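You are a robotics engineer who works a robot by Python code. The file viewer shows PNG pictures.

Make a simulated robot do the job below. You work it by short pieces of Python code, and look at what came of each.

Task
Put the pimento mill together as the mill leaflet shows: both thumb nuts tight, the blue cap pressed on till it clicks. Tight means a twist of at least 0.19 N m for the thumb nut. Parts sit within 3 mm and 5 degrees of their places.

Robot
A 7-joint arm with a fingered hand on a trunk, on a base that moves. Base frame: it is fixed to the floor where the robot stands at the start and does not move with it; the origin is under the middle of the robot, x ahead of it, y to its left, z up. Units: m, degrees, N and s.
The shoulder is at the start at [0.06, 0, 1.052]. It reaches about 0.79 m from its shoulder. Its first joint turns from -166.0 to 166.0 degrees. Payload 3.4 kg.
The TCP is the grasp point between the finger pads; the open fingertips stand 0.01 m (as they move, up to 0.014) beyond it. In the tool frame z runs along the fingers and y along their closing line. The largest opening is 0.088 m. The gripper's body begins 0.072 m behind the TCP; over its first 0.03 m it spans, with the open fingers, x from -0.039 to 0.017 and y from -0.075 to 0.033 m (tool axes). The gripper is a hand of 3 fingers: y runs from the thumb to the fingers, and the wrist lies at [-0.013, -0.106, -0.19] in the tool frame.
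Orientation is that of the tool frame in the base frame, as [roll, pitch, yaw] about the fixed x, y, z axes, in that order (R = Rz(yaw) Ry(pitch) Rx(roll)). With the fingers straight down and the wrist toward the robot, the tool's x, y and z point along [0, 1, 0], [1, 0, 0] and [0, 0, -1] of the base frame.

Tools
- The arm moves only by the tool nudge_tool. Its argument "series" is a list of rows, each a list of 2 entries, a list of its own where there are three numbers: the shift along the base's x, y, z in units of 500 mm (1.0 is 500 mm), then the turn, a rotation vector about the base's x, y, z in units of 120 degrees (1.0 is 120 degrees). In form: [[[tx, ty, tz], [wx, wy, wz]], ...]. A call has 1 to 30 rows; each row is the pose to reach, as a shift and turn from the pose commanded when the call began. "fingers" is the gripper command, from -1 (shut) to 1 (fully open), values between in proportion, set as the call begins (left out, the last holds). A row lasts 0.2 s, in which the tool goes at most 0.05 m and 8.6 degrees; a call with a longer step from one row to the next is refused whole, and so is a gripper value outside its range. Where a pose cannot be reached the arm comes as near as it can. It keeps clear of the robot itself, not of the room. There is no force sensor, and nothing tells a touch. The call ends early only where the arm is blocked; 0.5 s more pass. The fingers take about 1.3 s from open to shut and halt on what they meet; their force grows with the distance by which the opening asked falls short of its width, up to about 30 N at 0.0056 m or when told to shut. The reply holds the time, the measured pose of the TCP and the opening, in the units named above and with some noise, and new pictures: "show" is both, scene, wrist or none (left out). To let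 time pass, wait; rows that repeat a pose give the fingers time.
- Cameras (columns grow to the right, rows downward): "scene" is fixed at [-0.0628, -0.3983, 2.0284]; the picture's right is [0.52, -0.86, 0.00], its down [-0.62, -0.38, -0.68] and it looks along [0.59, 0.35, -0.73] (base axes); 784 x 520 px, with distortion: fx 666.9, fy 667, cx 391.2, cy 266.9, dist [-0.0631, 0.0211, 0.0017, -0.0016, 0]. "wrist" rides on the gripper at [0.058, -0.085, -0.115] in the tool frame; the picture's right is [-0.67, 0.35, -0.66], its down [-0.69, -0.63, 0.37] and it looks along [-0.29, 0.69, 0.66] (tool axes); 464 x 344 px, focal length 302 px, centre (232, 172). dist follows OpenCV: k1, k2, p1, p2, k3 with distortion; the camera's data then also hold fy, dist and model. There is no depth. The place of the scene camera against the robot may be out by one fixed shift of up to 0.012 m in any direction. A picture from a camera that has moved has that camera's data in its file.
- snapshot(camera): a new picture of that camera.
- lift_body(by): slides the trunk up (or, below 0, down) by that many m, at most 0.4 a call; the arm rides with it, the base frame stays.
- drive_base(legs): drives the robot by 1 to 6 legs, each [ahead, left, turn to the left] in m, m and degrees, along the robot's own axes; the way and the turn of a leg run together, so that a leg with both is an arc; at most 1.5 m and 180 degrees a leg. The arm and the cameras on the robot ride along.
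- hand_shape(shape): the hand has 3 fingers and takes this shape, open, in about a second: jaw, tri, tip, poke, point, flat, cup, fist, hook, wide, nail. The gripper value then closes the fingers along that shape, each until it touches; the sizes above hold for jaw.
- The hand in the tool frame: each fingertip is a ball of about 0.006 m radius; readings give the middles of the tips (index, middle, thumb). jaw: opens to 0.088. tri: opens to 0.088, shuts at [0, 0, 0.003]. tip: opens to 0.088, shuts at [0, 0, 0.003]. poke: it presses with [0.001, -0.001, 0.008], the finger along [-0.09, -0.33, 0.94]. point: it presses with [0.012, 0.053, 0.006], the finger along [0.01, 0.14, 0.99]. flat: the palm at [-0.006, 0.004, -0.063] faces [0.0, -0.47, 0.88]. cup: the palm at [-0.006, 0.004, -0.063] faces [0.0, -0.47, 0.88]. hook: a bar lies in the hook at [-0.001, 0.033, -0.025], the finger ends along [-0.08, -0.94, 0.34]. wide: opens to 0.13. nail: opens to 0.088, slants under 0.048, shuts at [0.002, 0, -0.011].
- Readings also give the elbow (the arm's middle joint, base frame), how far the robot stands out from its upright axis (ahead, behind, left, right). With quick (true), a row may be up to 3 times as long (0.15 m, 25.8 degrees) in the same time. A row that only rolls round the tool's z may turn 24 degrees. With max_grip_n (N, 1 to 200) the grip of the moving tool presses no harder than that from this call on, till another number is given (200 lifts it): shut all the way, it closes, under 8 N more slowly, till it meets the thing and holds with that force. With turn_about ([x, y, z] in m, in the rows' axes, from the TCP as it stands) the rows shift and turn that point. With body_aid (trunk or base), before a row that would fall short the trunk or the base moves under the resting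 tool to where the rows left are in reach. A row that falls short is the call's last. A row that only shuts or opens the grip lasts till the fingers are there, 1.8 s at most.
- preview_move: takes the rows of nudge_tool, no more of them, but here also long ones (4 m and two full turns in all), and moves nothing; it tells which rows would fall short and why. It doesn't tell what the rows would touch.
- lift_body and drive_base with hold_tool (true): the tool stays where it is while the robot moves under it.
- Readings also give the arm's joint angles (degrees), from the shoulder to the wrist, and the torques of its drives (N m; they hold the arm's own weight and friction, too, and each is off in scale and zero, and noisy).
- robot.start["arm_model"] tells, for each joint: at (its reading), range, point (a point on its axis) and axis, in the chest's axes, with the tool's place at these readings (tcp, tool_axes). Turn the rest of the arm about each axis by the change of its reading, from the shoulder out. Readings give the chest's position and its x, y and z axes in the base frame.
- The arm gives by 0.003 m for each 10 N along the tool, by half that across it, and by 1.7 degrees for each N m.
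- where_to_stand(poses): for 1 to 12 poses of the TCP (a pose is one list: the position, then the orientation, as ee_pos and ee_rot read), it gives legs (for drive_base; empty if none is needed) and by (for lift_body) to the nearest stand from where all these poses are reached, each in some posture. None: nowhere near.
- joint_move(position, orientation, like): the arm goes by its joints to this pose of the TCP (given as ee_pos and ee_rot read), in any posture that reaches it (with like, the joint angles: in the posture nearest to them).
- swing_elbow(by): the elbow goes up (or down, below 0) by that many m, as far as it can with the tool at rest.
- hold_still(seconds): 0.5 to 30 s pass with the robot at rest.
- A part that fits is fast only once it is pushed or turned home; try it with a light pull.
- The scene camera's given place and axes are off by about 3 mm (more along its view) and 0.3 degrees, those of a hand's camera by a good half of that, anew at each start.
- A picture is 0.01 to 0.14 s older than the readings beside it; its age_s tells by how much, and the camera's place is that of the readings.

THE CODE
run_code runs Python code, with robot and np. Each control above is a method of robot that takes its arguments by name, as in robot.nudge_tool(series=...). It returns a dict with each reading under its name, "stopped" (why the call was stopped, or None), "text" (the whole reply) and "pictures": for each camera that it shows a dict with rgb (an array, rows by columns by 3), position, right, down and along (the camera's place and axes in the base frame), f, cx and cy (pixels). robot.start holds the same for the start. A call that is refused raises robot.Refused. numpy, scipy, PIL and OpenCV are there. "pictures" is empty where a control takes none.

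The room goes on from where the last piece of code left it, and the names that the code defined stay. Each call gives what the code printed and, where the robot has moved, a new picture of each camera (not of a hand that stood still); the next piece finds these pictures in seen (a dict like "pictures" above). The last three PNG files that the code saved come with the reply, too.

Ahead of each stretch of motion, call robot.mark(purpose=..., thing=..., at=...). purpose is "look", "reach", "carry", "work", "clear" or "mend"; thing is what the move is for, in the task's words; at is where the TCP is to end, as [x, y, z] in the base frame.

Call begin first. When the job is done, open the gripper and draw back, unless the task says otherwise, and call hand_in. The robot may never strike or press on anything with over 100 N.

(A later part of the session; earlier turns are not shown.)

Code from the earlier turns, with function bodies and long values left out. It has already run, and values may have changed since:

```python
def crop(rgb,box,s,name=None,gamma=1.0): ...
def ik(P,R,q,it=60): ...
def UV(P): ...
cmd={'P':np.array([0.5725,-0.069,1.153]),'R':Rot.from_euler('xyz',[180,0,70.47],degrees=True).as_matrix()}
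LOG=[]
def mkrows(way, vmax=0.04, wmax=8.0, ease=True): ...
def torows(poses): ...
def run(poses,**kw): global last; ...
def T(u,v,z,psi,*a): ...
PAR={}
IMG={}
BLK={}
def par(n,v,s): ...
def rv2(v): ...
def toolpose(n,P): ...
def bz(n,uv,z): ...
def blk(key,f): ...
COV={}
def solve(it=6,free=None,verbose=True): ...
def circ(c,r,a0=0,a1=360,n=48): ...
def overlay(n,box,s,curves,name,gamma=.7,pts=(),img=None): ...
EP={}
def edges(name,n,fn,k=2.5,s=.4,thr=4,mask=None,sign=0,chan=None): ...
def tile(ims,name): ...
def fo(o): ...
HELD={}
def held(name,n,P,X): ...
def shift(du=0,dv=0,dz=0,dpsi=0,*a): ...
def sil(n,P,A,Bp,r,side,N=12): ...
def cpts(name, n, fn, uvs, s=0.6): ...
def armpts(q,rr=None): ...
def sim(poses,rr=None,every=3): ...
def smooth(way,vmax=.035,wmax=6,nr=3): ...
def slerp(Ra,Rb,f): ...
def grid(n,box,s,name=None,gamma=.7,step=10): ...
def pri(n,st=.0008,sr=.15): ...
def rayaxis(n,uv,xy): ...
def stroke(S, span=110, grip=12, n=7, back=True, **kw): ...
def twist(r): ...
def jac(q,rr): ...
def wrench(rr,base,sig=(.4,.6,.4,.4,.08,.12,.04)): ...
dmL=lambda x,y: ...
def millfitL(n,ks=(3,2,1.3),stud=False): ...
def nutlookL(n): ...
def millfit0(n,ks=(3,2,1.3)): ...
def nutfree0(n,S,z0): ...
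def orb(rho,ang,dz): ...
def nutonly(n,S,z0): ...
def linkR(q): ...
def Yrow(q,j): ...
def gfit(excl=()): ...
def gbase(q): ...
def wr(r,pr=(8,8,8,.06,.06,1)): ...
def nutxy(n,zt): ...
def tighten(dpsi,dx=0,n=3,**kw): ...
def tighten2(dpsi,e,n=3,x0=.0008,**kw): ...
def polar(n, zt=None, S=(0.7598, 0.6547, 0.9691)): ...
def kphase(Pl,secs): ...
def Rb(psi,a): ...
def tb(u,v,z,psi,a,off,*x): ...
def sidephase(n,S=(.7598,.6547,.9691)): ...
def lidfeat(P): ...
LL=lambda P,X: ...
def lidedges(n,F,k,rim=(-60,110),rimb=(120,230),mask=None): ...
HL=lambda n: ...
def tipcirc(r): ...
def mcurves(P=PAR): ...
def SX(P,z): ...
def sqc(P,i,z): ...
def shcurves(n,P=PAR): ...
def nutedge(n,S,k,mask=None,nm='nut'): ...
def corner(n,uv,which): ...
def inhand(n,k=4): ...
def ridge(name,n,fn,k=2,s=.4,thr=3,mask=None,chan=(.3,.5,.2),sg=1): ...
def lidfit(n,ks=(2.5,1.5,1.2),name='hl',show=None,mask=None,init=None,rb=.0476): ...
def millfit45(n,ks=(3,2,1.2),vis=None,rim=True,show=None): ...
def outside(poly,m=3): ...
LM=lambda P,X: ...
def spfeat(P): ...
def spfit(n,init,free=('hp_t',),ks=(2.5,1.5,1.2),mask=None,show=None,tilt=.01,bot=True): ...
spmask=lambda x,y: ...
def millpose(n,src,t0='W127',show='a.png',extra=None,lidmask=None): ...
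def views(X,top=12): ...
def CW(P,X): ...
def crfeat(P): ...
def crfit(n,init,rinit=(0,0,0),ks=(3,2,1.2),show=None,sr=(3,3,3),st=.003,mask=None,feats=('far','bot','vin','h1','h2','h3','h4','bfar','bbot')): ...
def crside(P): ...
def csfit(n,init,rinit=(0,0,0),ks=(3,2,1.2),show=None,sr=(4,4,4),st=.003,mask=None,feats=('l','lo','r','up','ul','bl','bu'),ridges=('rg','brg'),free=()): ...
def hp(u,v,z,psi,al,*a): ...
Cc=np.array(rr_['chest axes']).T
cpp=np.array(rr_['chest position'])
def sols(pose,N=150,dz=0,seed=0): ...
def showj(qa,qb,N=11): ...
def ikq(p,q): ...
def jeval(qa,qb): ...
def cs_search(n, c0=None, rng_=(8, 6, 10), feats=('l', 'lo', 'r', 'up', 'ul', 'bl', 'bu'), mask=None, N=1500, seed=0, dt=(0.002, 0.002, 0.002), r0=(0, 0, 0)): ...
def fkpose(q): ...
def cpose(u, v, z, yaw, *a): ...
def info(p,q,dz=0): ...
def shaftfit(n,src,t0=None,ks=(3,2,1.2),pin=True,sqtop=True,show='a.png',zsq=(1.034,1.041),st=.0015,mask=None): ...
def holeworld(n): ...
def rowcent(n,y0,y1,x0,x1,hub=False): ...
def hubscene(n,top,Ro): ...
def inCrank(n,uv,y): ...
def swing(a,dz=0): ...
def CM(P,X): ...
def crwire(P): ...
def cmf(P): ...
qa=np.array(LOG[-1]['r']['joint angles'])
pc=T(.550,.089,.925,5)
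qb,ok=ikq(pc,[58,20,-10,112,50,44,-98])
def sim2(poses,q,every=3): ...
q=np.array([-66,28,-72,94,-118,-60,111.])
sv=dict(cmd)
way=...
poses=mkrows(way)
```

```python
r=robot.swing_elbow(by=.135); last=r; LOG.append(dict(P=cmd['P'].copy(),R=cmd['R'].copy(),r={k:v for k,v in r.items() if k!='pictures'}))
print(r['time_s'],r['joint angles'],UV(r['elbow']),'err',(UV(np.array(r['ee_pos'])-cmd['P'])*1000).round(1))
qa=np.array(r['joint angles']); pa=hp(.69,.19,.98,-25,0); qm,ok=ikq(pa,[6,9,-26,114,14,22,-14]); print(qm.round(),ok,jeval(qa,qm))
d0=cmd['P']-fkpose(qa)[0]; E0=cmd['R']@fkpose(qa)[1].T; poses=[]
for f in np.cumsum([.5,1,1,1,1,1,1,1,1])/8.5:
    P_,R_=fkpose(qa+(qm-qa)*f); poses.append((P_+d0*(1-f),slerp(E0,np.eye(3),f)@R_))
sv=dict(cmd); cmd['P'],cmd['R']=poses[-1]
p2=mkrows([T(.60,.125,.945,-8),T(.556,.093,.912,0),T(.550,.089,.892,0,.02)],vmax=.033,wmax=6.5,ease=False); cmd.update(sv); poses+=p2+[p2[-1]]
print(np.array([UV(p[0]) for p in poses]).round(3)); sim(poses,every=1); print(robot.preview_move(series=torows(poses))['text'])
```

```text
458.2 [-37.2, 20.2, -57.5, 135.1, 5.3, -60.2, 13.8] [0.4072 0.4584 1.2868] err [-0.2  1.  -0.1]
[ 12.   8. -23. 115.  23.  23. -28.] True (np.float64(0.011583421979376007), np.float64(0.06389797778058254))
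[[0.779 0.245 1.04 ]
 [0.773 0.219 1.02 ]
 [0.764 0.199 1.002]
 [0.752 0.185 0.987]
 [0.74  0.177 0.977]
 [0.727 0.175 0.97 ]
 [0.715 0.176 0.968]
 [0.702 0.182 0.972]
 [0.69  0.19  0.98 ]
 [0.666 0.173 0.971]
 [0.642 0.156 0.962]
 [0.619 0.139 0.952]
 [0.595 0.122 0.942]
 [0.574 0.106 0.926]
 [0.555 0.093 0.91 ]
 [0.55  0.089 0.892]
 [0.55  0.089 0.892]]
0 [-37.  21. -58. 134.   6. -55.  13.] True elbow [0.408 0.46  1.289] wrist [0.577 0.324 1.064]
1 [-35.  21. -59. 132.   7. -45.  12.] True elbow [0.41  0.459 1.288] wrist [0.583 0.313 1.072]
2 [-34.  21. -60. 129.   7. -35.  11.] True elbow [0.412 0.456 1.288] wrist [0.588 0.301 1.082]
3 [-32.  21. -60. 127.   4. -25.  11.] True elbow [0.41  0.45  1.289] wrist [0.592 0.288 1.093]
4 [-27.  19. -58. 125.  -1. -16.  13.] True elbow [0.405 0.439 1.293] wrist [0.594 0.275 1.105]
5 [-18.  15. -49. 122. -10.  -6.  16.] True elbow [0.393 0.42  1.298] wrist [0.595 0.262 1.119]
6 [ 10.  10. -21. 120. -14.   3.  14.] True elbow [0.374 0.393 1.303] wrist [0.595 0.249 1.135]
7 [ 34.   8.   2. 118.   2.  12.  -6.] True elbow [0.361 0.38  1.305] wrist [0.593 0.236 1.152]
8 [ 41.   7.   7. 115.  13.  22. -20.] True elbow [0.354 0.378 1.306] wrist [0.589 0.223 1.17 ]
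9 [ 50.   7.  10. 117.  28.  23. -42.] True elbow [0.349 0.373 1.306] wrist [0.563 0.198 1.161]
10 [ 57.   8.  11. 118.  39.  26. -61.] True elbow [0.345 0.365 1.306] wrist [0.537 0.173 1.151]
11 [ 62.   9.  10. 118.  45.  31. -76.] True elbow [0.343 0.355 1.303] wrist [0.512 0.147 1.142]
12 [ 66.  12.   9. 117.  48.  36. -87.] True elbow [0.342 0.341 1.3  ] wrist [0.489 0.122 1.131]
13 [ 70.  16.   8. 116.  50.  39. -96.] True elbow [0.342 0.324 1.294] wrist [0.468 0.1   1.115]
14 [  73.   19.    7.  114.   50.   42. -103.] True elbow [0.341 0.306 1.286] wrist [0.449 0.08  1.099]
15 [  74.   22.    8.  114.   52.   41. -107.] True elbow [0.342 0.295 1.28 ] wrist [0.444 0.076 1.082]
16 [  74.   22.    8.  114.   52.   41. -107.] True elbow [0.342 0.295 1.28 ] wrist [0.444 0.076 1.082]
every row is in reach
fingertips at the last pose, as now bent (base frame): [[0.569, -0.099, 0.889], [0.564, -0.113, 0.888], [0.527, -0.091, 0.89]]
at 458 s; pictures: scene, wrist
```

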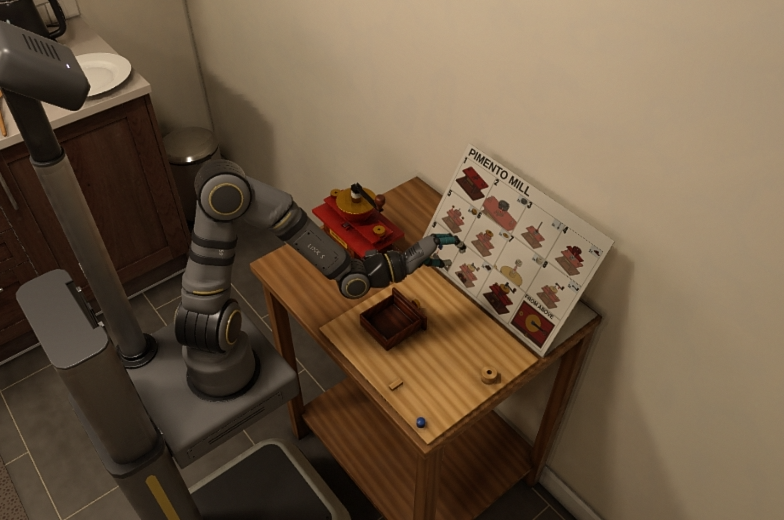

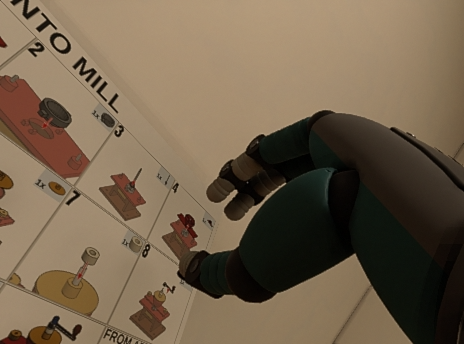

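```python
robot.mark(purpose='reach',thing='blue cap',at=poses[-1][0].tolist())
r=run(poses[:-1],fingers=fo(.032)); wr(r)
inhand('W158',12); grid('W158',(140,180,250,290),8,'a.png',gamma=.6)
```

```text
Traceback (most recent call last):
  File "code270", line 2, in <module>
    r=run(poses[:-1],fingers=fo(.032)); wr(r)
  File "code10", line 45, in run
    r=robot.nudge_tool(series=torows(poses),**kw); last=r
Refused: row 2 steps farther than a row can; nothing moved
at 458 s; pictures: scene, wrist
```

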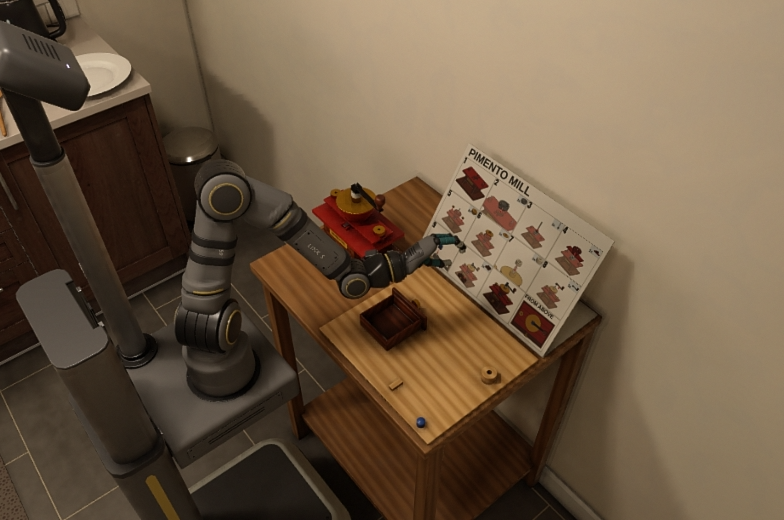

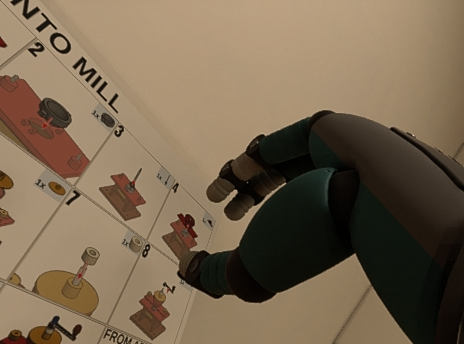

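```python
poses=[]; w=np.array([.4,.75,.85,.9,1,1,1,1,1,1,1.1])
for f in np.cumsum(w)/w.sum():
    P_,R_=fkpose(qa+(qm-qa)*f); poses.append((P_+d0*(1-f),slerp(E0,np.eye(3),f)@R_))
poses+=p2; qq=sim(poses,every=3)
r=run(poses,fingers=fo(.032)); wr(r)
inhand('W158',12); grid('W158',(140,180,250,290),8,'a.png',gamma=.6)
```

```text
2 [-35.  21. -59. 131.   7. -43.  11.] True elbow [0.411 0.458 1.288] wrist [0.584 0.31  1.074]
5 [-29.  19. -59. 125.   1. -19.  12.] True elbow [0.407 0.443 1.291] wrist [0.593 0.279 1.101]
8 [ 17.   9. -14. 119. -12.   5.  10.] True elbow [0.37  0.388 1.304] wrist [0.594 0.246 1.138]
11 [ 50.   7.  10. 117.  28.  23. -42.] True elbow [0.348 0.373 1.306] wrist [0.563 0.198 1.161]
14 [ 67.  12.  10. 117.  48.  36. -87.] True elbow [0.342 0.341 1.3  ] wrist [0.489 0.122 1.131]
17 [  75.   22.    8.  114.   51.   41. -107.] True elbow [0.341 0.295 1.28 ] wrist [0.444 0.076 1.082]
t 463.0 cmd [0.55  0.089 0.892] psi 0.0 err mm [-1.3  1.2 -0.5] deg [-0.1  0.1 -0. ] open 0.0317 
   q [76.7, 22.1, 10.2, 114.1, 50.3, 40.4, -106.2] tau [0.05, -9.15, 0.8, -3.6, 0.26, 0.14, 0.1] chest z 1.0519
   applied F [-0.1  0.4 -0.1] Mz -0.05 +- 0.06
at 463 s; pictures: scene, wrist, a.png
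```

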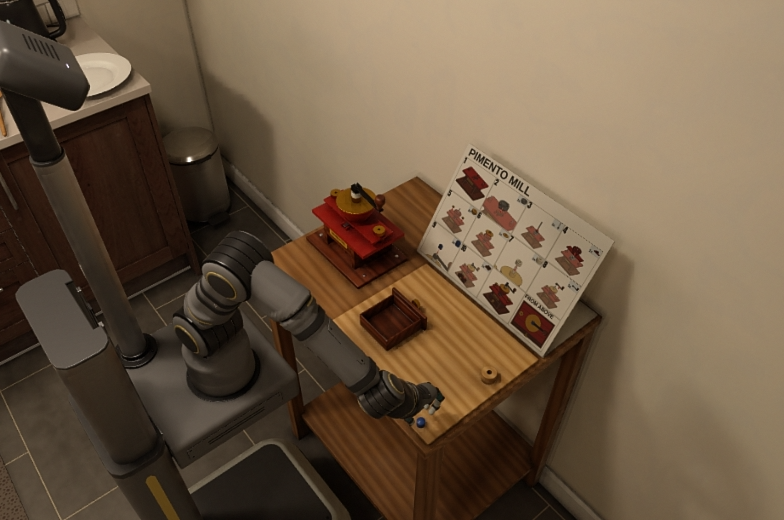

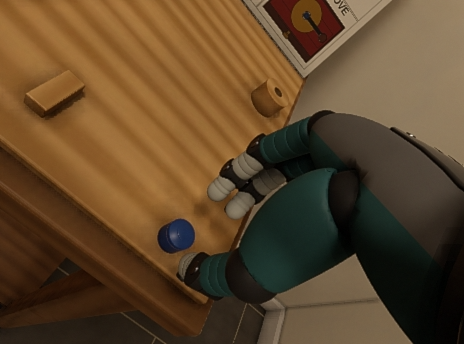

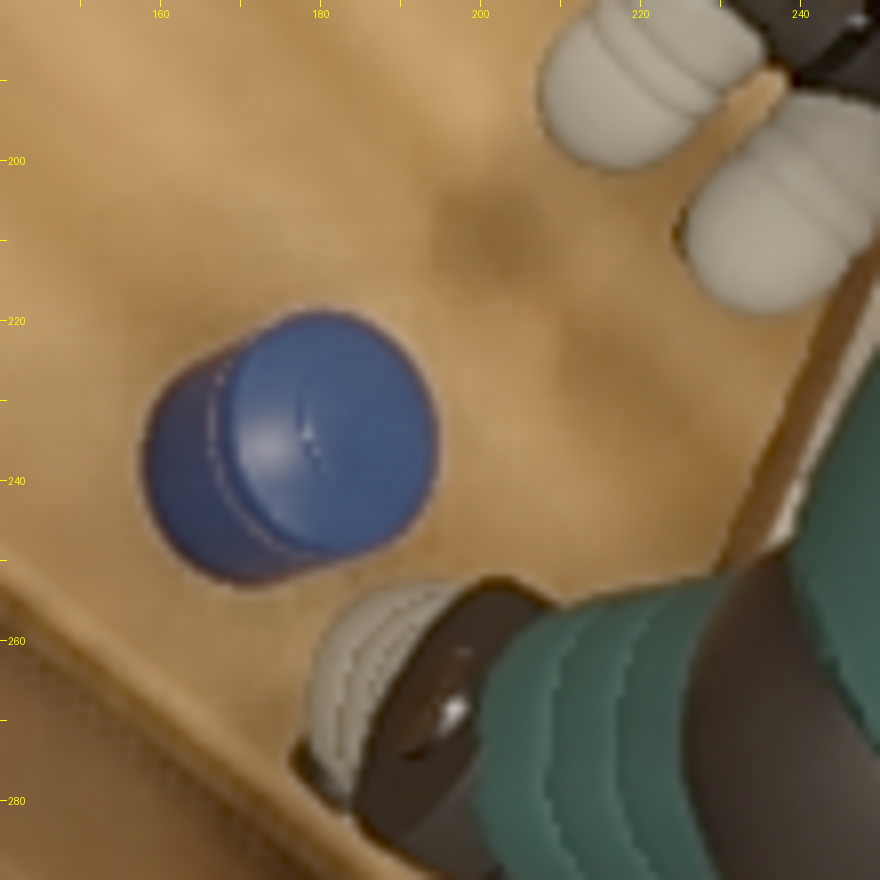

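```python
n='W158'; par('t_'+n,[-.0008,.0006,-.0003],.0006); par('r_'+n,[0,0,0],np.radians(.1))
par('kd',[.0088,.014,.017,.005],(.001,.002,.002,.001))  # radius, shoulder height, top height, top radius
par('cap',[.550,.094,.850],(.005,.005,.0005))
def capfeat(P):
    r,hs,h,rt=P['kd']; return dict(bot=lambda a=0,b=360,n=40:circ([0,0,0],r,a,b,n),sh=lambda a=0,b=360,n=40:circ([0,0,hs],r,a,b,n),top=lambda a=0,b=360,n=24:circ([0,0,h],rt,a,b,n))
KK=lambda P,X:X+P['cap']
cpts('kb',n,lambda P:KK(P,capfeat(P)['bot'](n=120)),[(157.5,238),(160,229),(164.5,224.8),(159.5,246),(165,252),(171,253.6)],.4)
cpts('ks',n,lambda P:KK(P,capfeat(P)['sh'](n=120)),[(168.7,233),(170,226),(170.5,241),(175,247),(180,218.6),(187,221),(192.5,227.5),(195,235),(193,243),(183,249.8)],.4)
cpts('kt',n,lambda P:KK(P,capfeat(P)['top'](n=90)),[(178,231),(178.4,234.5),(179.5,237),(179,226),(182,240)],.6)
PAR['cap'][:2]=bz(n,(182,234),.864)[:2]
solve(6,free=['kd','cap','t_'+n])
for k in(1.5,1.2):
    edges('kb',n,lambda P:KK(P,capfeat(P)['bot'](70,225,18)),k=k); edges('ks2',n,lambda P:KK(P,capfeat(P)['sh'](-110,50,18)),k=k); solve(3,free=['kd','cap','t_'+n])
print(PAR['kd'].round(4),COV['kd'].round(4),PAR['cap'].round(4)); t,R=toolpose(n,PAR); print('cap bottom in tool',((PAR['cap']-t)@R*1000).round(2))
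overlay(n,(145,205,205,265),13,[KK(PAR,capfeat(PAR)[k]()) for k in('bot','sh','top')],'a.png',gamma=.6)
tile([crop(IMG['W67']['rgb'],(85,25,215,135),6,None,.7),crop(IMG['W120']['rgb'],(150,0,330,110),5,None,.7)],'b.png')
```

```text
rms 0.49 21
rms 0.29 51
rms 0.3 51
[0.0088 0.0122 0.0166 0.0055] [0.0001 0.0003 0.001  0.0006] [0.5531 0.0921 0.85  ]
cap bottom in tool [ 2.5   3.92 41.66]
at 463 s; pictures: a.png, b.png
```

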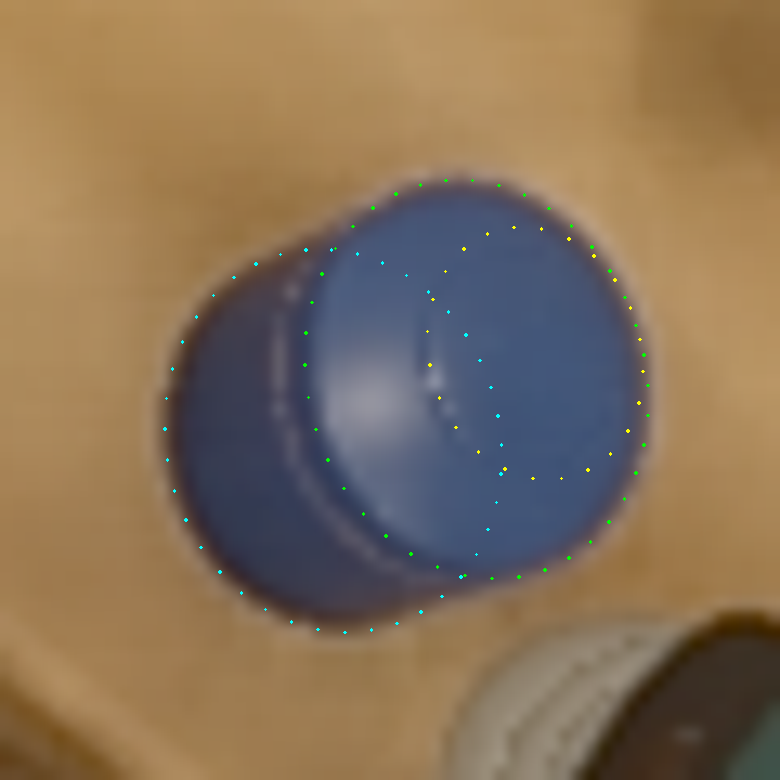

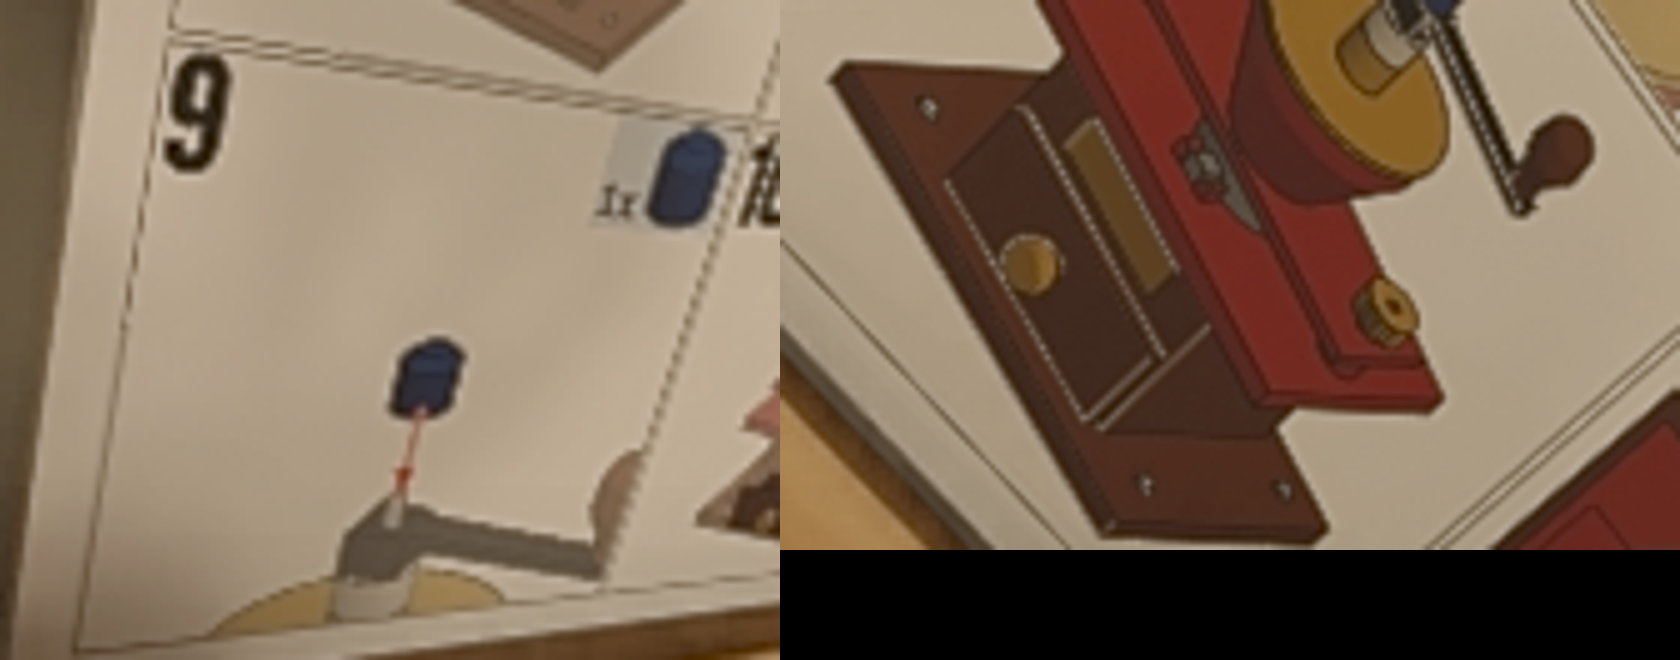

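```python
g=shift(du=.0034,dv=.0026,dz=-.0318)
robot.mark(purpose='reach',thing='blue cap',at=g[0].tolist())
r=run(smooth([shift(du=.0034,dv=.0026,dz=-.012),g],vmax=.012,nr=1),fingers=fo(.028))
r=run([g]*3,fingers=-1,max_grip_n=7); print((np.array(r['fingertips'])*1000).round(1).tolist(),tipcirc(r)); wr(r)
HELD['hk']=np.diag([1.,-1,-1])
def capfit(n,init,rinit=(0,0,0),ks=(3,2,1.2),show=None,tilt=.01,st=(.002,.001,.002),ymax=236):
    for k in [k for k in BLK if 'hk_t' in BLK[k][1]]: BLK.pop(k); EP.pop(k,None)
    par('hk_t',init,st); par('hk_r',rinit,np.radians([tilt,tilt,.01])); F=lambda P,X:held('hk',n,P,X); mk=lambda x,y:y<ymax and x<238; ch=(-.7,0,.7)
    for k in ks:
        edges('kb',n,lambda P:F(P,capfeat(P)['bot'](-25,130,20)),k=k,mask=mk,chan=ch); edges('ks2',n,lambda P:F(P,capfeat(P)['sh'](165,335,22)),k=k,mask=mk,chan=ch)
        edges('ksil',n,lambda P:sil(n,P,F(P,[0,0,.001])[0],F(P,[0,0,.011])[0],P['kd'][0],1,6),k=k,mask=mk,chan=ch); edges('ksil2',n,lambda P:sil(n,P,F(P,[0,0,.001])[0],F(P,[0,0,.011])[0],P['kd'][0],-1,6),k=k,mask=mk,chan=ch)
        solve(2,free=['hk_t','hk_r'],verbose=k==ks[-1])
    print('cap bottom in tool',(PAR['hk_t']*1000).round(2),(COV['hk_t']*1000).round(2),'tilt',np.degrees(PAR['hk_r']).round(1),np.degrees(COV['hk_r']).round(1))
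    if show: overlay(n,(165,185,255,270),10,[F(PAR,capfeat(PAR)[k]()) for k in('bot','sh','top')],show,gamma=.6,pts=np.vstack([v for k,v in EP.items() if k[1]==n]))
inhand('W159',10); capfit('W159',[-.0003,0,.0099],show='a.png')
```

```text
t 464.1 cmd [0.5534 0.0916 0.8602] psi 0.0 err mm [-1.3  1.4  1. ] deg [-0.1  0.1 -0. ] open 0.0284 
   q [77.3, 26.8, 11.6, 114.7, 53.9, 36.1, -111.5] tau [0.16, -9.17, 1.12, -3.46, 0.31, 0.09, 0.0] chest z 1.0519
t 465.6 cmd [0.5534 0.0916 0.8602] psi 0.0 err mm [-1.2  1.5  1.4] deg [-0.1  0.1 -0. ] open 0.0105 
   q [77.2, 26.8, 11.6, 114.8, 53.9, 36.1, -111.5] tau [0.13, -9.21, 1.0, -3.25, 0.22, 0.16, 0.05] chest z 1.0519
[[6.6, 9.2, 2.5], [-7.6, 9.8, 3.8], [1.1, -13.4, 2.5]] (array([-0.9, -0.9]), 12.6)
   applied F [ 0.1  0.2 -0.6] Mz 0.00 +- 0.06
rms 0.78 31
cap bottom in tool [-1.1   0.08 12.55] [0.31 0.57 0.73] tilt [-0.  0. -0.] [0. 0. 0.]
at 466 s; pictures: scene, wrist, a.png
```

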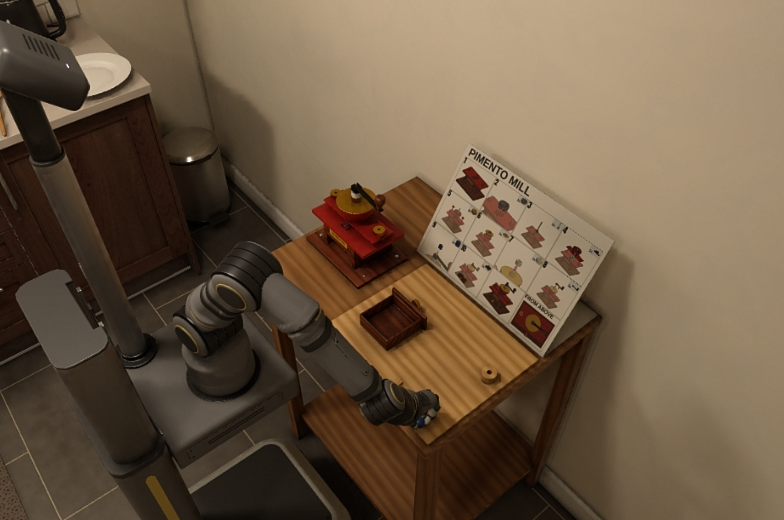

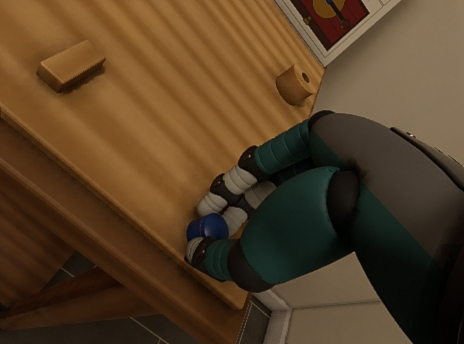

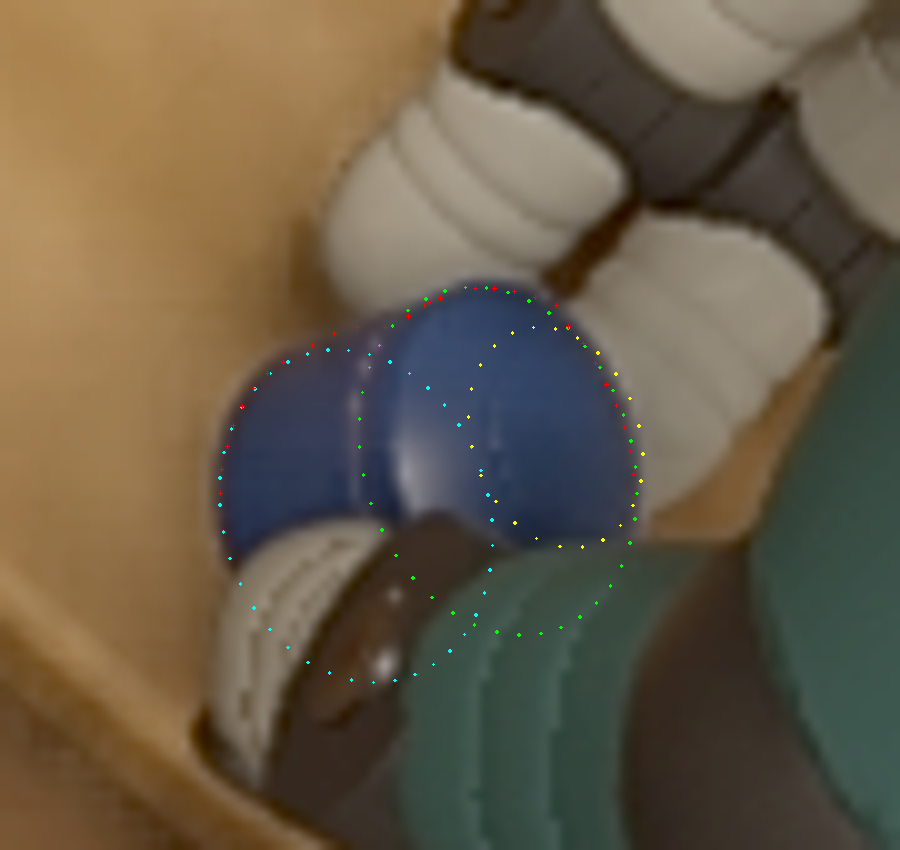

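```python
def capman(n,pts,init,rinit=(0,0,0),show='a.png',ty=(-.0009,.0006)):
    for k in [k for k in BLK if 'hk_t' in BLK[k][1]]: BLK.pop(k); EP.pop(k,None)
    par('hk_t',init,.004); par('hk_r',rinit,np.radians([10,10,.01])); F=lambda P,X:held('hk',n,P,X)
    for f,uv in pts.items(): cpts('km'+f,n,lambda P,f=f:F(P,capfeat(P)[f](n=160)),uv,.4 if f!='top' else .8)
    def ax(P):
        a=(rv2(P['hk_r'])@HELD['hk'])[:,2]; return P['hk_t']+a*(.003-P['hk_t'][2])/a[2]
    blk(('kax',n),lambda P:np.array([(ax(P)[1]-ty[0])/ty[1]]))
    solve(8,free=['hk_t','hk_r'])
    print('cap bottom in tool',(PAR['hk_t']*1000).round(2),(COV['hk_t']*1000).round(2),'tilt',np.degrees(PAR['hk_r']).round(1),np.degrees(COV['hk_r']).round(1),'axis at the balls',(ax(PAR)*1000).round(1))
    overlay(n,(165,185,255,270),10,[F(PAR,capfeat(PAR)[k]()) for k in('bot','sh','top')],show,gamma=.6)
cv=lambda L:[(165+x/10,185+y/10) for x,y in L]
capman('W159',dict(bot=cv([(212,480),(216,440),(232,395),(262,360),(217,530),(230,565)]),sh=cv([(393,440),(397,390),(400,490),(440,295),(490,279),(550,297),(600,355),(632,430),(642,490)]),top=cv([(495,410),(497,450),(503,480)])),[0,-.001,.011])
```

```text
rms 0.86 19
cap bottom in tool [ 1.43 -1.96  9.32] [0.29 0.52 0.62] tilt [2.5 8.1 0. ] [1.2 1.  0. ] axis at the balls [ 0.5 -1.7  3. ]
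at 466 s; pictures: a.png
```

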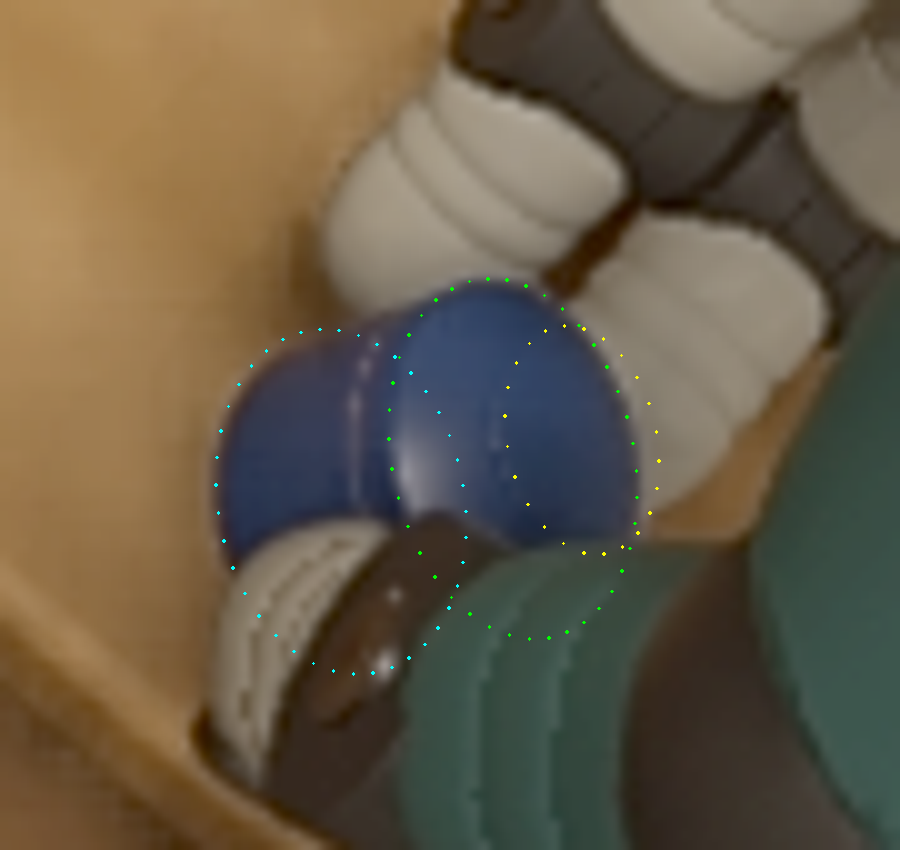

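```python
robot.mark(purpose='mend',thing='blue cap',at=shift(dv=.0012,dz=-.0015)[0].tolist())
r=run([shift(dv=.0008,du=-.0002,dz=-.0007),shift(dv=.0013,du=-.0003,dz=-.0016)]); print((np.array(r['fingertips'])*1000).round(1).tolist(),tipcirc(r)); wr(r)
inhand('W160',10); tile([grid('W160',(175,200,245,255),11,gamma=.6,step=5),grid('W159',(175,200,245,255),11,gamma=.6,step=5)],'a.png')
```

```text
t 466.2 cmd [0.5531 0.0929 0.8586] psi 0.0 err mm [0.5 0.8 1. ] deg [-0.2 -0.  -0. ] open 0.0106 
   q [77.3, 26.9, 11.7, 114.9, 54.1, 35.9, -111.9] tau [0.28, -8.39, 0.99, -2.61, 0.25, 0.05, 0.03] chest z 1.0519
[[6.6, 9.2, 2.5], [-7.9, 9.0, 4.1], [1.1, -13.4, 2.5]] (array([-0.5, -1. ]), 12.5)
   applied F [ 0.9 -0.1 -2.9] Mz -0.02 +- 0.06
at 466 s; pictures: scene, wrist, a.png
```

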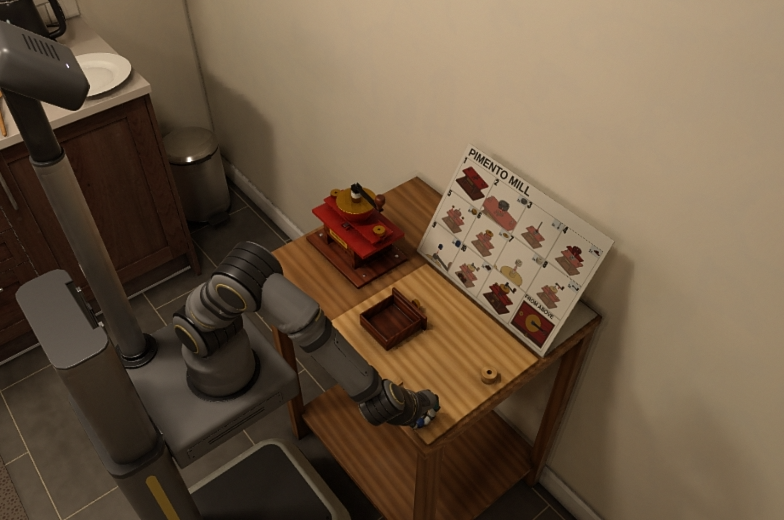

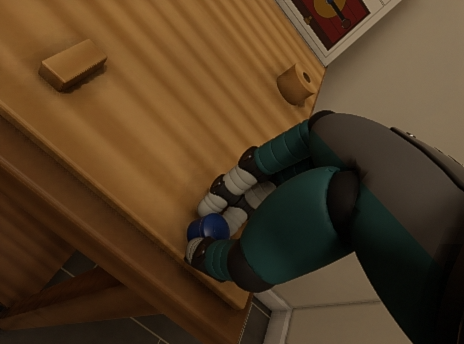

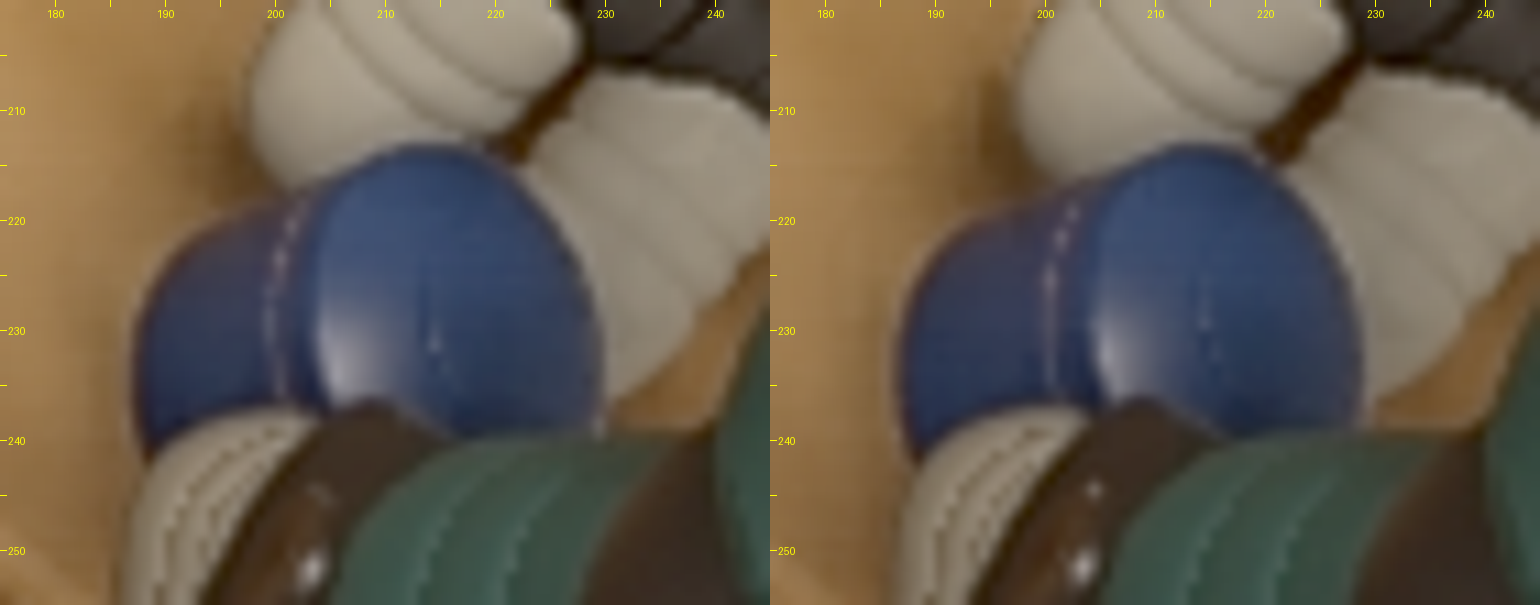

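```python
import inspect
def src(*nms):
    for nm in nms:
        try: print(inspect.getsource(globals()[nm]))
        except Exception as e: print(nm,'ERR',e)
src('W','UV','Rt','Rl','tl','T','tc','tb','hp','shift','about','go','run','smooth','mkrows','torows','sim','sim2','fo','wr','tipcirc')
```

```text
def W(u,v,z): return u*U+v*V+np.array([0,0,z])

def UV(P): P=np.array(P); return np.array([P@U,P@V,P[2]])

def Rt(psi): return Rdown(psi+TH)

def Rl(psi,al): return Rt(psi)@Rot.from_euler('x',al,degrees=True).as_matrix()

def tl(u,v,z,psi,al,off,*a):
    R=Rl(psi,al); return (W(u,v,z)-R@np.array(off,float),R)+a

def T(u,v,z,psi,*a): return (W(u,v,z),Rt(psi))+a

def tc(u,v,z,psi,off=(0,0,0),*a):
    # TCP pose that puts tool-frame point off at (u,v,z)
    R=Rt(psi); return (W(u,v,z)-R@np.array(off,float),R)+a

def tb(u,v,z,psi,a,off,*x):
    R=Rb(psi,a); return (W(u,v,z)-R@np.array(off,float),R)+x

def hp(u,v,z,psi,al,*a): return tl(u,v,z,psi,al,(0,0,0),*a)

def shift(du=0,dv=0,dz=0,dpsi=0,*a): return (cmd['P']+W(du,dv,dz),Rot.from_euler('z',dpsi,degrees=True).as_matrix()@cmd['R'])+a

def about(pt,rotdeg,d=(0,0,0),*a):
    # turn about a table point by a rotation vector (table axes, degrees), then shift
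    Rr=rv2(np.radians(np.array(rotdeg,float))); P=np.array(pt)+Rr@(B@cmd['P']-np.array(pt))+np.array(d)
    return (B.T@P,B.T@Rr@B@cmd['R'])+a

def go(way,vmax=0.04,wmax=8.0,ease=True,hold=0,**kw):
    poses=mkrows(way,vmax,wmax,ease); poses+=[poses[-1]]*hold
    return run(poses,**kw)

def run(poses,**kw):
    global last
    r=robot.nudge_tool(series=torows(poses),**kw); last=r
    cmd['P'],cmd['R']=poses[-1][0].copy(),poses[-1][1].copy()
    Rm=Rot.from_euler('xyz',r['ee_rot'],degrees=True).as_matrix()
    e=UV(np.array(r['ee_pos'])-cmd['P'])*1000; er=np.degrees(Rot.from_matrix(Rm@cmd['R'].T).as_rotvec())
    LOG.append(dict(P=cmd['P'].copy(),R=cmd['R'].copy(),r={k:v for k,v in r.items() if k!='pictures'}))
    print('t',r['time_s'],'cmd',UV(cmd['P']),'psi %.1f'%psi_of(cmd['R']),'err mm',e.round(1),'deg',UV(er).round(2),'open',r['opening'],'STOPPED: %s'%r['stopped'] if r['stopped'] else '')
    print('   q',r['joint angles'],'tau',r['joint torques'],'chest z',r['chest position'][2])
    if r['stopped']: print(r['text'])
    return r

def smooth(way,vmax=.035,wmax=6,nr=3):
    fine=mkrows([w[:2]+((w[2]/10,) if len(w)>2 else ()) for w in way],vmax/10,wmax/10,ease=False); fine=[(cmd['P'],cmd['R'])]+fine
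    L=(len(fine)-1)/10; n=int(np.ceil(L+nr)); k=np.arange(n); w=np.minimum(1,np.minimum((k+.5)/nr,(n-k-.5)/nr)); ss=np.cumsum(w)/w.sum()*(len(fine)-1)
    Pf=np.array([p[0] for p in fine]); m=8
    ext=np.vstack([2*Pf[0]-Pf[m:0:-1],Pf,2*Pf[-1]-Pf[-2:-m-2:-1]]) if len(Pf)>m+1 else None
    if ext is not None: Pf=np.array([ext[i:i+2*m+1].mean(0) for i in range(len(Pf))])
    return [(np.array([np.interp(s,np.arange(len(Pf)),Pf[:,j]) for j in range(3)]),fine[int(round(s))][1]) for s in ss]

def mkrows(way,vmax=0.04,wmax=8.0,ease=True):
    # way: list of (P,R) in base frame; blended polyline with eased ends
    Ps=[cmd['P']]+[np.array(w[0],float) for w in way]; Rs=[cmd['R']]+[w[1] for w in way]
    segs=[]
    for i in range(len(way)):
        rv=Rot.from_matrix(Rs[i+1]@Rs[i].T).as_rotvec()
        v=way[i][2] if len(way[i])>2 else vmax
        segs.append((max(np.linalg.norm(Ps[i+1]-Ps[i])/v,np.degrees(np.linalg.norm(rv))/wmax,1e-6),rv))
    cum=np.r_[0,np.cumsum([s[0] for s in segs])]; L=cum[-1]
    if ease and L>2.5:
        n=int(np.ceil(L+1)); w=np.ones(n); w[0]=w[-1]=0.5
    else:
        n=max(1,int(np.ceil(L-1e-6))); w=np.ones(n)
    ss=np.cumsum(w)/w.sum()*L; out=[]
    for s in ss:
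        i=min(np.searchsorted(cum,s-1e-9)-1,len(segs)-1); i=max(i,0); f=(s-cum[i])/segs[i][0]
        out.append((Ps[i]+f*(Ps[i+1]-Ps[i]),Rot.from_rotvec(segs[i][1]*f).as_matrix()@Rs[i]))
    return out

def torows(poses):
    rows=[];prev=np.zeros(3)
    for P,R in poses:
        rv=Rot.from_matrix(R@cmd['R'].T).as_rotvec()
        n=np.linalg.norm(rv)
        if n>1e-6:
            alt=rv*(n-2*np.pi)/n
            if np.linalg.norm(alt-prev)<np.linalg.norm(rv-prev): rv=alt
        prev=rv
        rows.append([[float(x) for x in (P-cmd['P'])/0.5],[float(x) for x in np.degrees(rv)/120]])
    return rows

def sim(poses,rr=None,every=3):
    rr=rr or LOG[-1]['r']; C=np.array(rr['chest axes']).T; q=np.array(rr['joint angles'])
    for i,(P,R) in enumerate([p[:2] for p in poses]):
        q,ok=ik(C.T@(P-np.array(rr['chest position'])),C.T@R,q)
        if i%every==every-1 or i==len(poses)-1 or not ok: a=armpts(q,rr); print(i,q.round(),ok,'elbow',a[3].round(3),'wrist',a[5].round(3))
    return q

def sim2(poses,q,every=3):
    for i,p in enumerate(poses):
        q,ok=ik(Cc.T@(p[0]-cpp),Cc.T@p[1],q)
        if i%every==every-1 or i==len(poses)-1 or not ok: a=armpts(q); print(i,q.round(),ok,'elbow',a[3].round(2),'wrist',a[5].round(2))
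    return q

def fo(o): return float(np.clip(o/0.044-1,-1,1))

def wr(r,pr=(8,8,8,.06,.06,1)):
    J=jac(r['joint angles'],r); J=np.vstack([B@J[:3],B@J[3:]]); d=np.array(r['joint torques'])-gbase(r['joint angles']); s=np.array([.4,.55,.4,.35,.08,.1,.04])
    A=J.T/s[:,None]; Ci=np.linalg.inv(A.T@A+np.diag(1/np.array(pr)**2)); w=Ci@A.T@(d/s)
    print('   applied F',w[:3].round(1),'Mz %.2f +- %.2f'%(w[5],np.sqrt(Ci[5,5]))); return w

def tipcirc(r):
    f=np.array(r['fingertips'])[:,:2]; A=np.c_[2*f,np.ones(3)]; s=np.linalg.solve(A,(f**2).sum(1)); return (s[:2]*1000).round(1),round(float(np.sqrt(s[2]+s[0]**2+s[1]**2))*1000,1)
at 466 s; pictures: none, as the robot has not moved
```

```python
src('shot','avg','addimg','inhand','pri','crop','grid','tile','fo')
print(LOG[-1]['r']['fingertips'], LOG[-1]['r']['opening'], tipcirc(LOG[-1]['r']))
print(LOG[-2]['r']['fingertips'], LOG[-2]['r']['opening'], tipcirc(LOG[-2]['r']))
a=crop(IMG['W159']['rgb'],(160,170,290,280),5,None,.6); b=crop(IMG['W160']['rgb'],(160,170,290,280),5,None,.6)
from PIL import Image
im=Image.new('RGB',(a.width*2,a.height)); im.paste(a,(0,0)); im.paste(b,(a.width,0)); im.save('a.png')
Image.fromarray(np.uint8(np.clip(IMG['W160']['rgb'],0,255))).resize((928,688),Image.LANCZOS).save('b.png')
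```

```text
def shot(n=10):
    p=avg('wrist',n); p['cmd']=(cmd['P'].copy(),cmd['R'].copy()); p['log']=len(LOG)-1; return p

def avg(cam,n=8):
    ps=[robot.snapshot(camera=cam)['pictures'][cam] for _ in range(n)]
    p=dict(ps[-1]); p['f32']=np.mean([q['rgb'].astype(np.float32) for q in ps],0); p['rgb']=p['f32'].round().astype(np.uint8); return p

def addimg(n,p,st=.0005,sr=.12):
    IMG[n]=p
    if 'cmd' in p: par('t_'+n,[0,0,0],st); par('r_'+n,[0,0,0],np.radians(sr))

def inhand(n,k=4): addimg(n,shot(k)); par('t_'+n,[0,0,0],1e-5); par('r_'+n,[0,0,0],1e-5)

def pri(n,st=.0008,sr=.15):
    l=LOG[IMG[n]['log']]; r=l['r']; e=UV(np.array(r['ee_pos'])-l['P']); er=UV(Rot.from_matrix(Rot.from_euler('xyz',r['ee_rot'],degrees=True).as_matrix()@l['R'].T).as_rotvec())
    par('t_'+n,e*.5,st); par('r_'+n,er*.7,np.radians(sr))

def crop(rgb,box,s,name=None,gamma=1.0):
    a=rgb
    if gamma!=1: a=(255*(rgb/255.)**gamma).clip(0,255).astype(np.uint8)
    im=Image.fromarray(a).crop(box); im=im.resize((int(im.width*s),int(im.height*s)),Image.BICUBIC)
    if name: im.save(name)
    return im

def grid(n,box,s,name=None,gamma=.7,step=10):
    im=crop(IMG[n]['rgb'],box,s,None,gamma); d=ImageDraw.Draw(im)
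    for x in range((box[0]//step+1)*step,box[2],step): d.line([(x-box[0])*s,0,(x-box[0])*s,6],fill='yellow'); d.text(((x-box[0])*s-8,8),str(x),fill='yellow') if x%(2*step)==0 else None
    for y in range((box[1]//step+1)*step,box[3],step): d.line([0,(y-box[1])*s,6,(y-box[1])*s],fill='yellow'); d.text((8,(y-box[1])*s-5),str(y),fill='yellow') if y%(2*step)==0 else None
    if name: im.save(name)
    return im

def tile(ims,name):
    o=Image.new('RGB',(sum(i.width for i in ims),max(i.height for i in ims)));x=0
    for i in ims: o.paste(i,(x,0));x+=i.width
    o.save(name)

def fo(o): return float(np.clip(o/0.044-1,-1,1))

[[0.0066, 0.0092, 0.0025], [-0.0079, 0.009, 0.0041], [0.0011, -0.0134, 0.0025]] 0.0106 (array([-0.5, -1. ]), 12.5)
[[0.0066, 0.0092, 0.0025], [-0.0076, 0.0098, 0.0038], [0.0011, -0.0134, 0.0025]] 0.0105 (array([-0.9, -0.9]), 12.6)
at 466 s; pictures: a.png, b.png
```

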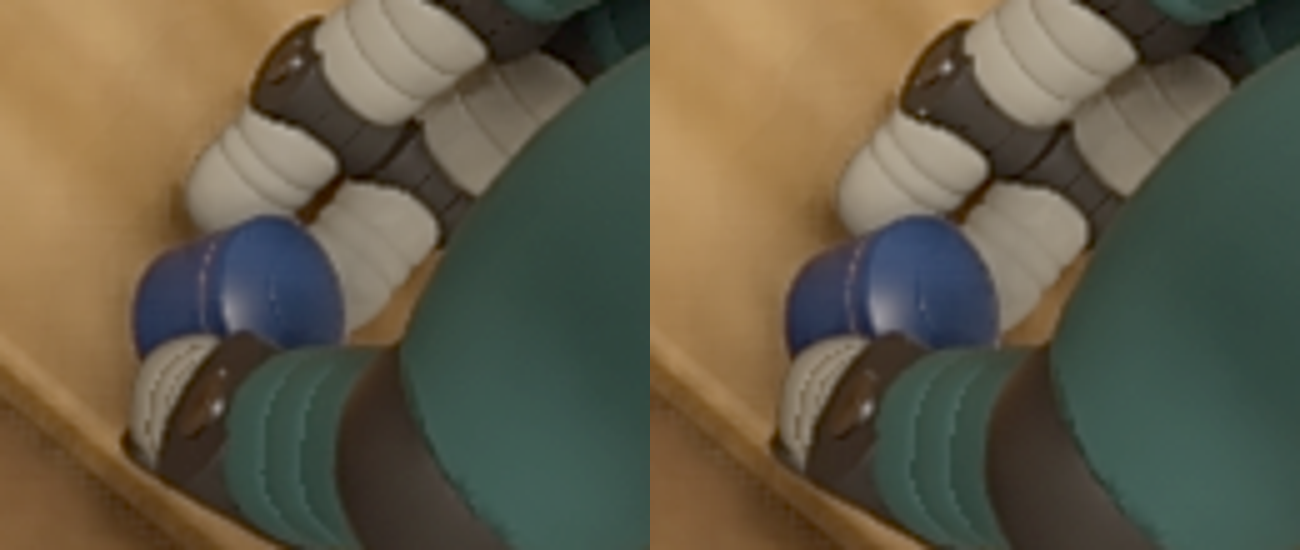

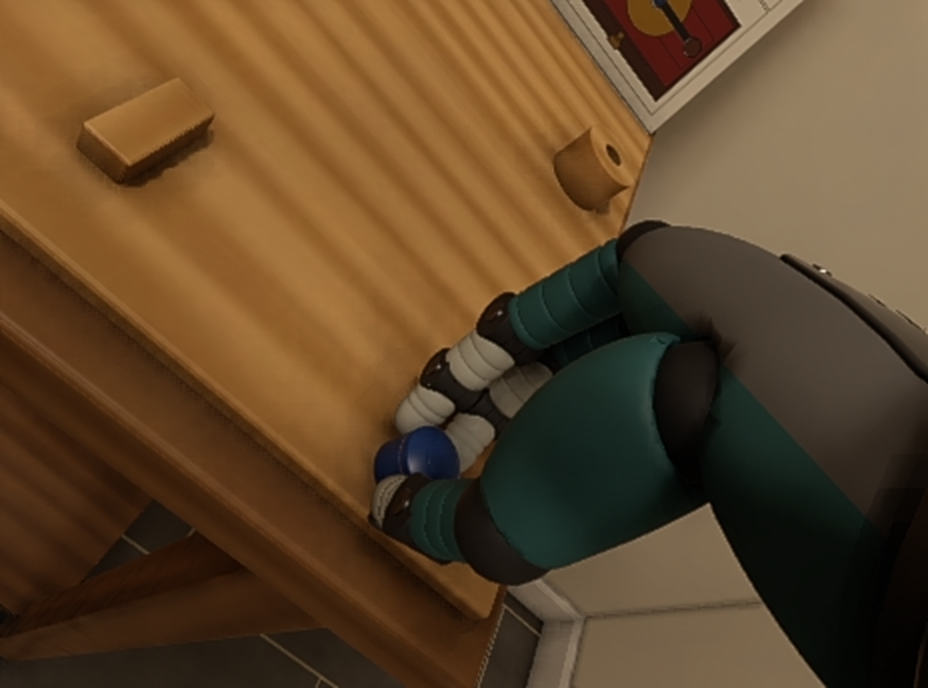

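```python
for i,l in enumerate(LOG):
    r=l['r']
    if r.get('shape')=='tri' and r['opening']<0.03 and i>len(LOG)-60: print(i,r['time_s'],r['opening'],tipcirc(r))
print(HELD['hk'], PAR['kd'], PAR['cap'])
tile([grid('W158',(165,185,255,270),7,None,.55,5),grid('W160',(165,185,255,270),7,None,.55,5)],'a.png')
capfit('W160',(0,-.0013,.0088),(0.02,0.06,0),show='b.png',tilt=6)
```

```text
139 340.5 0.0198 (array([3.3, 0.3]), 16.7)
141 345.2 0.0163 (array([-0.5,  0.6]), 16.9)
142 346.4 0.0154 (array([ 2. , -0.2]), 16.8)
143 347.4 0.0165 (array([ 2.5, -0.1]), 16.0)
145 352.3 0.0166 (array([-1.6,  0.1]), 16.0)
157 381.8 0.0146 (array([-1.5,  0.6]), 15.4)
158 383.0 0.0151 (array([-2.4,  0.3]), 15.2)
159 387.5 0.0153 (array([-2.3,  0.6]), 14.9)
160 389.0 0.0155 (array([-1.8,  0.9]), 15.1)
161 391.0 0.0154 (array([-1.8,  0.9]), 15.1)
162 391.9 0.0154 (array([-1.8,  0.9]), 15.1)
166 401.8 0.0168 (array([-1.6, -0.6]), 16.1)
167 406.4 0.0158 (array([-0.8, -0.7]), 15.8)
168 407.8 0.0154 (array([-3.3, -0.8]), 15.8)
169 409.7 0.0162 (array([-3.3, -0.8]), 15.9)
171 416.4 0.029 (array([0.1, 0.8]), 20.5)
172 417.5 0.0228 (array([1.6, 1.4]), 17.1)
173 419.0 0.008 (array([0.2, 0.3]), 11.2)
174 420.1 0.0079 (array([0.2, 0.2]), 11.2)
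175 421.2 0.006 (array([0.5, 0.2]), 11.2)
176 424.2 0.004 (array([-0.2,  4.5]), 7.0)
177 426.7 0.022 (array([-1.3,  0.4]), 18.0)
178 428.0 0.0128 (array([-0.3,  0.7]), 13.4)
179 429.2 0.0004 (array([-0.5,  2.4]), 8.3)
180 430.4 0.0002 (array([-0.5,  2.4]), 8.3)
181 432.1 0.0002 (array([-0.5,  3. ]), 8.3)
182 435.8 0.0002 (array([-1.3,  2.5]), 7.8)
183 439.4 0.0002 (array([-0.8,  2.9]), 8.1)
184 442.4 0.0002 (array([-0.8,  2.9]), 8.1)
185 443.8 0.0002 (array([-0.8,  2.9]), 8.1)
186 445.3 0.0002 (array([-0.8,  2.9]), 8.1)
187 446.7 0.0002 (array([-0.8,  2.9]), 8.1)
188 448.0 0.0002 (array([-0.8,  2.9]), 8.1)
189 450.6 0.0002 (array([-0.4,  2.5]), 7.7)
190 451.3 0.0002 (array([-0.4,  2.5]), 7.7)
191 453.9 0.0205 (array([-0.1,  0.3]), 17.4)
195 464.1 0.0284 (array([-1.3,  0.9]), 20.8)
196 465.6 0.0105 (array([-0.9, -0.9]), 12.6)
197 466.2 0.0106 (array([-0.5, -1. ]), 12.5)
[[ 1.  0.  0.]
 [ 0. -1.  0.]
 [ 0.  0. -1.]] [0.0088 0.0122 0.0166 0.0055] [0.5531 0.0921 0.85  ]
rms 0.63 31
cap bottom in tool [-0.62 -1.17 11.06] [0.39 0.72 0.82] tilt [5.3 3.5 0. ] [2.3 1.5 0. ]
at 466 s; pictures: a.png, b.png
```

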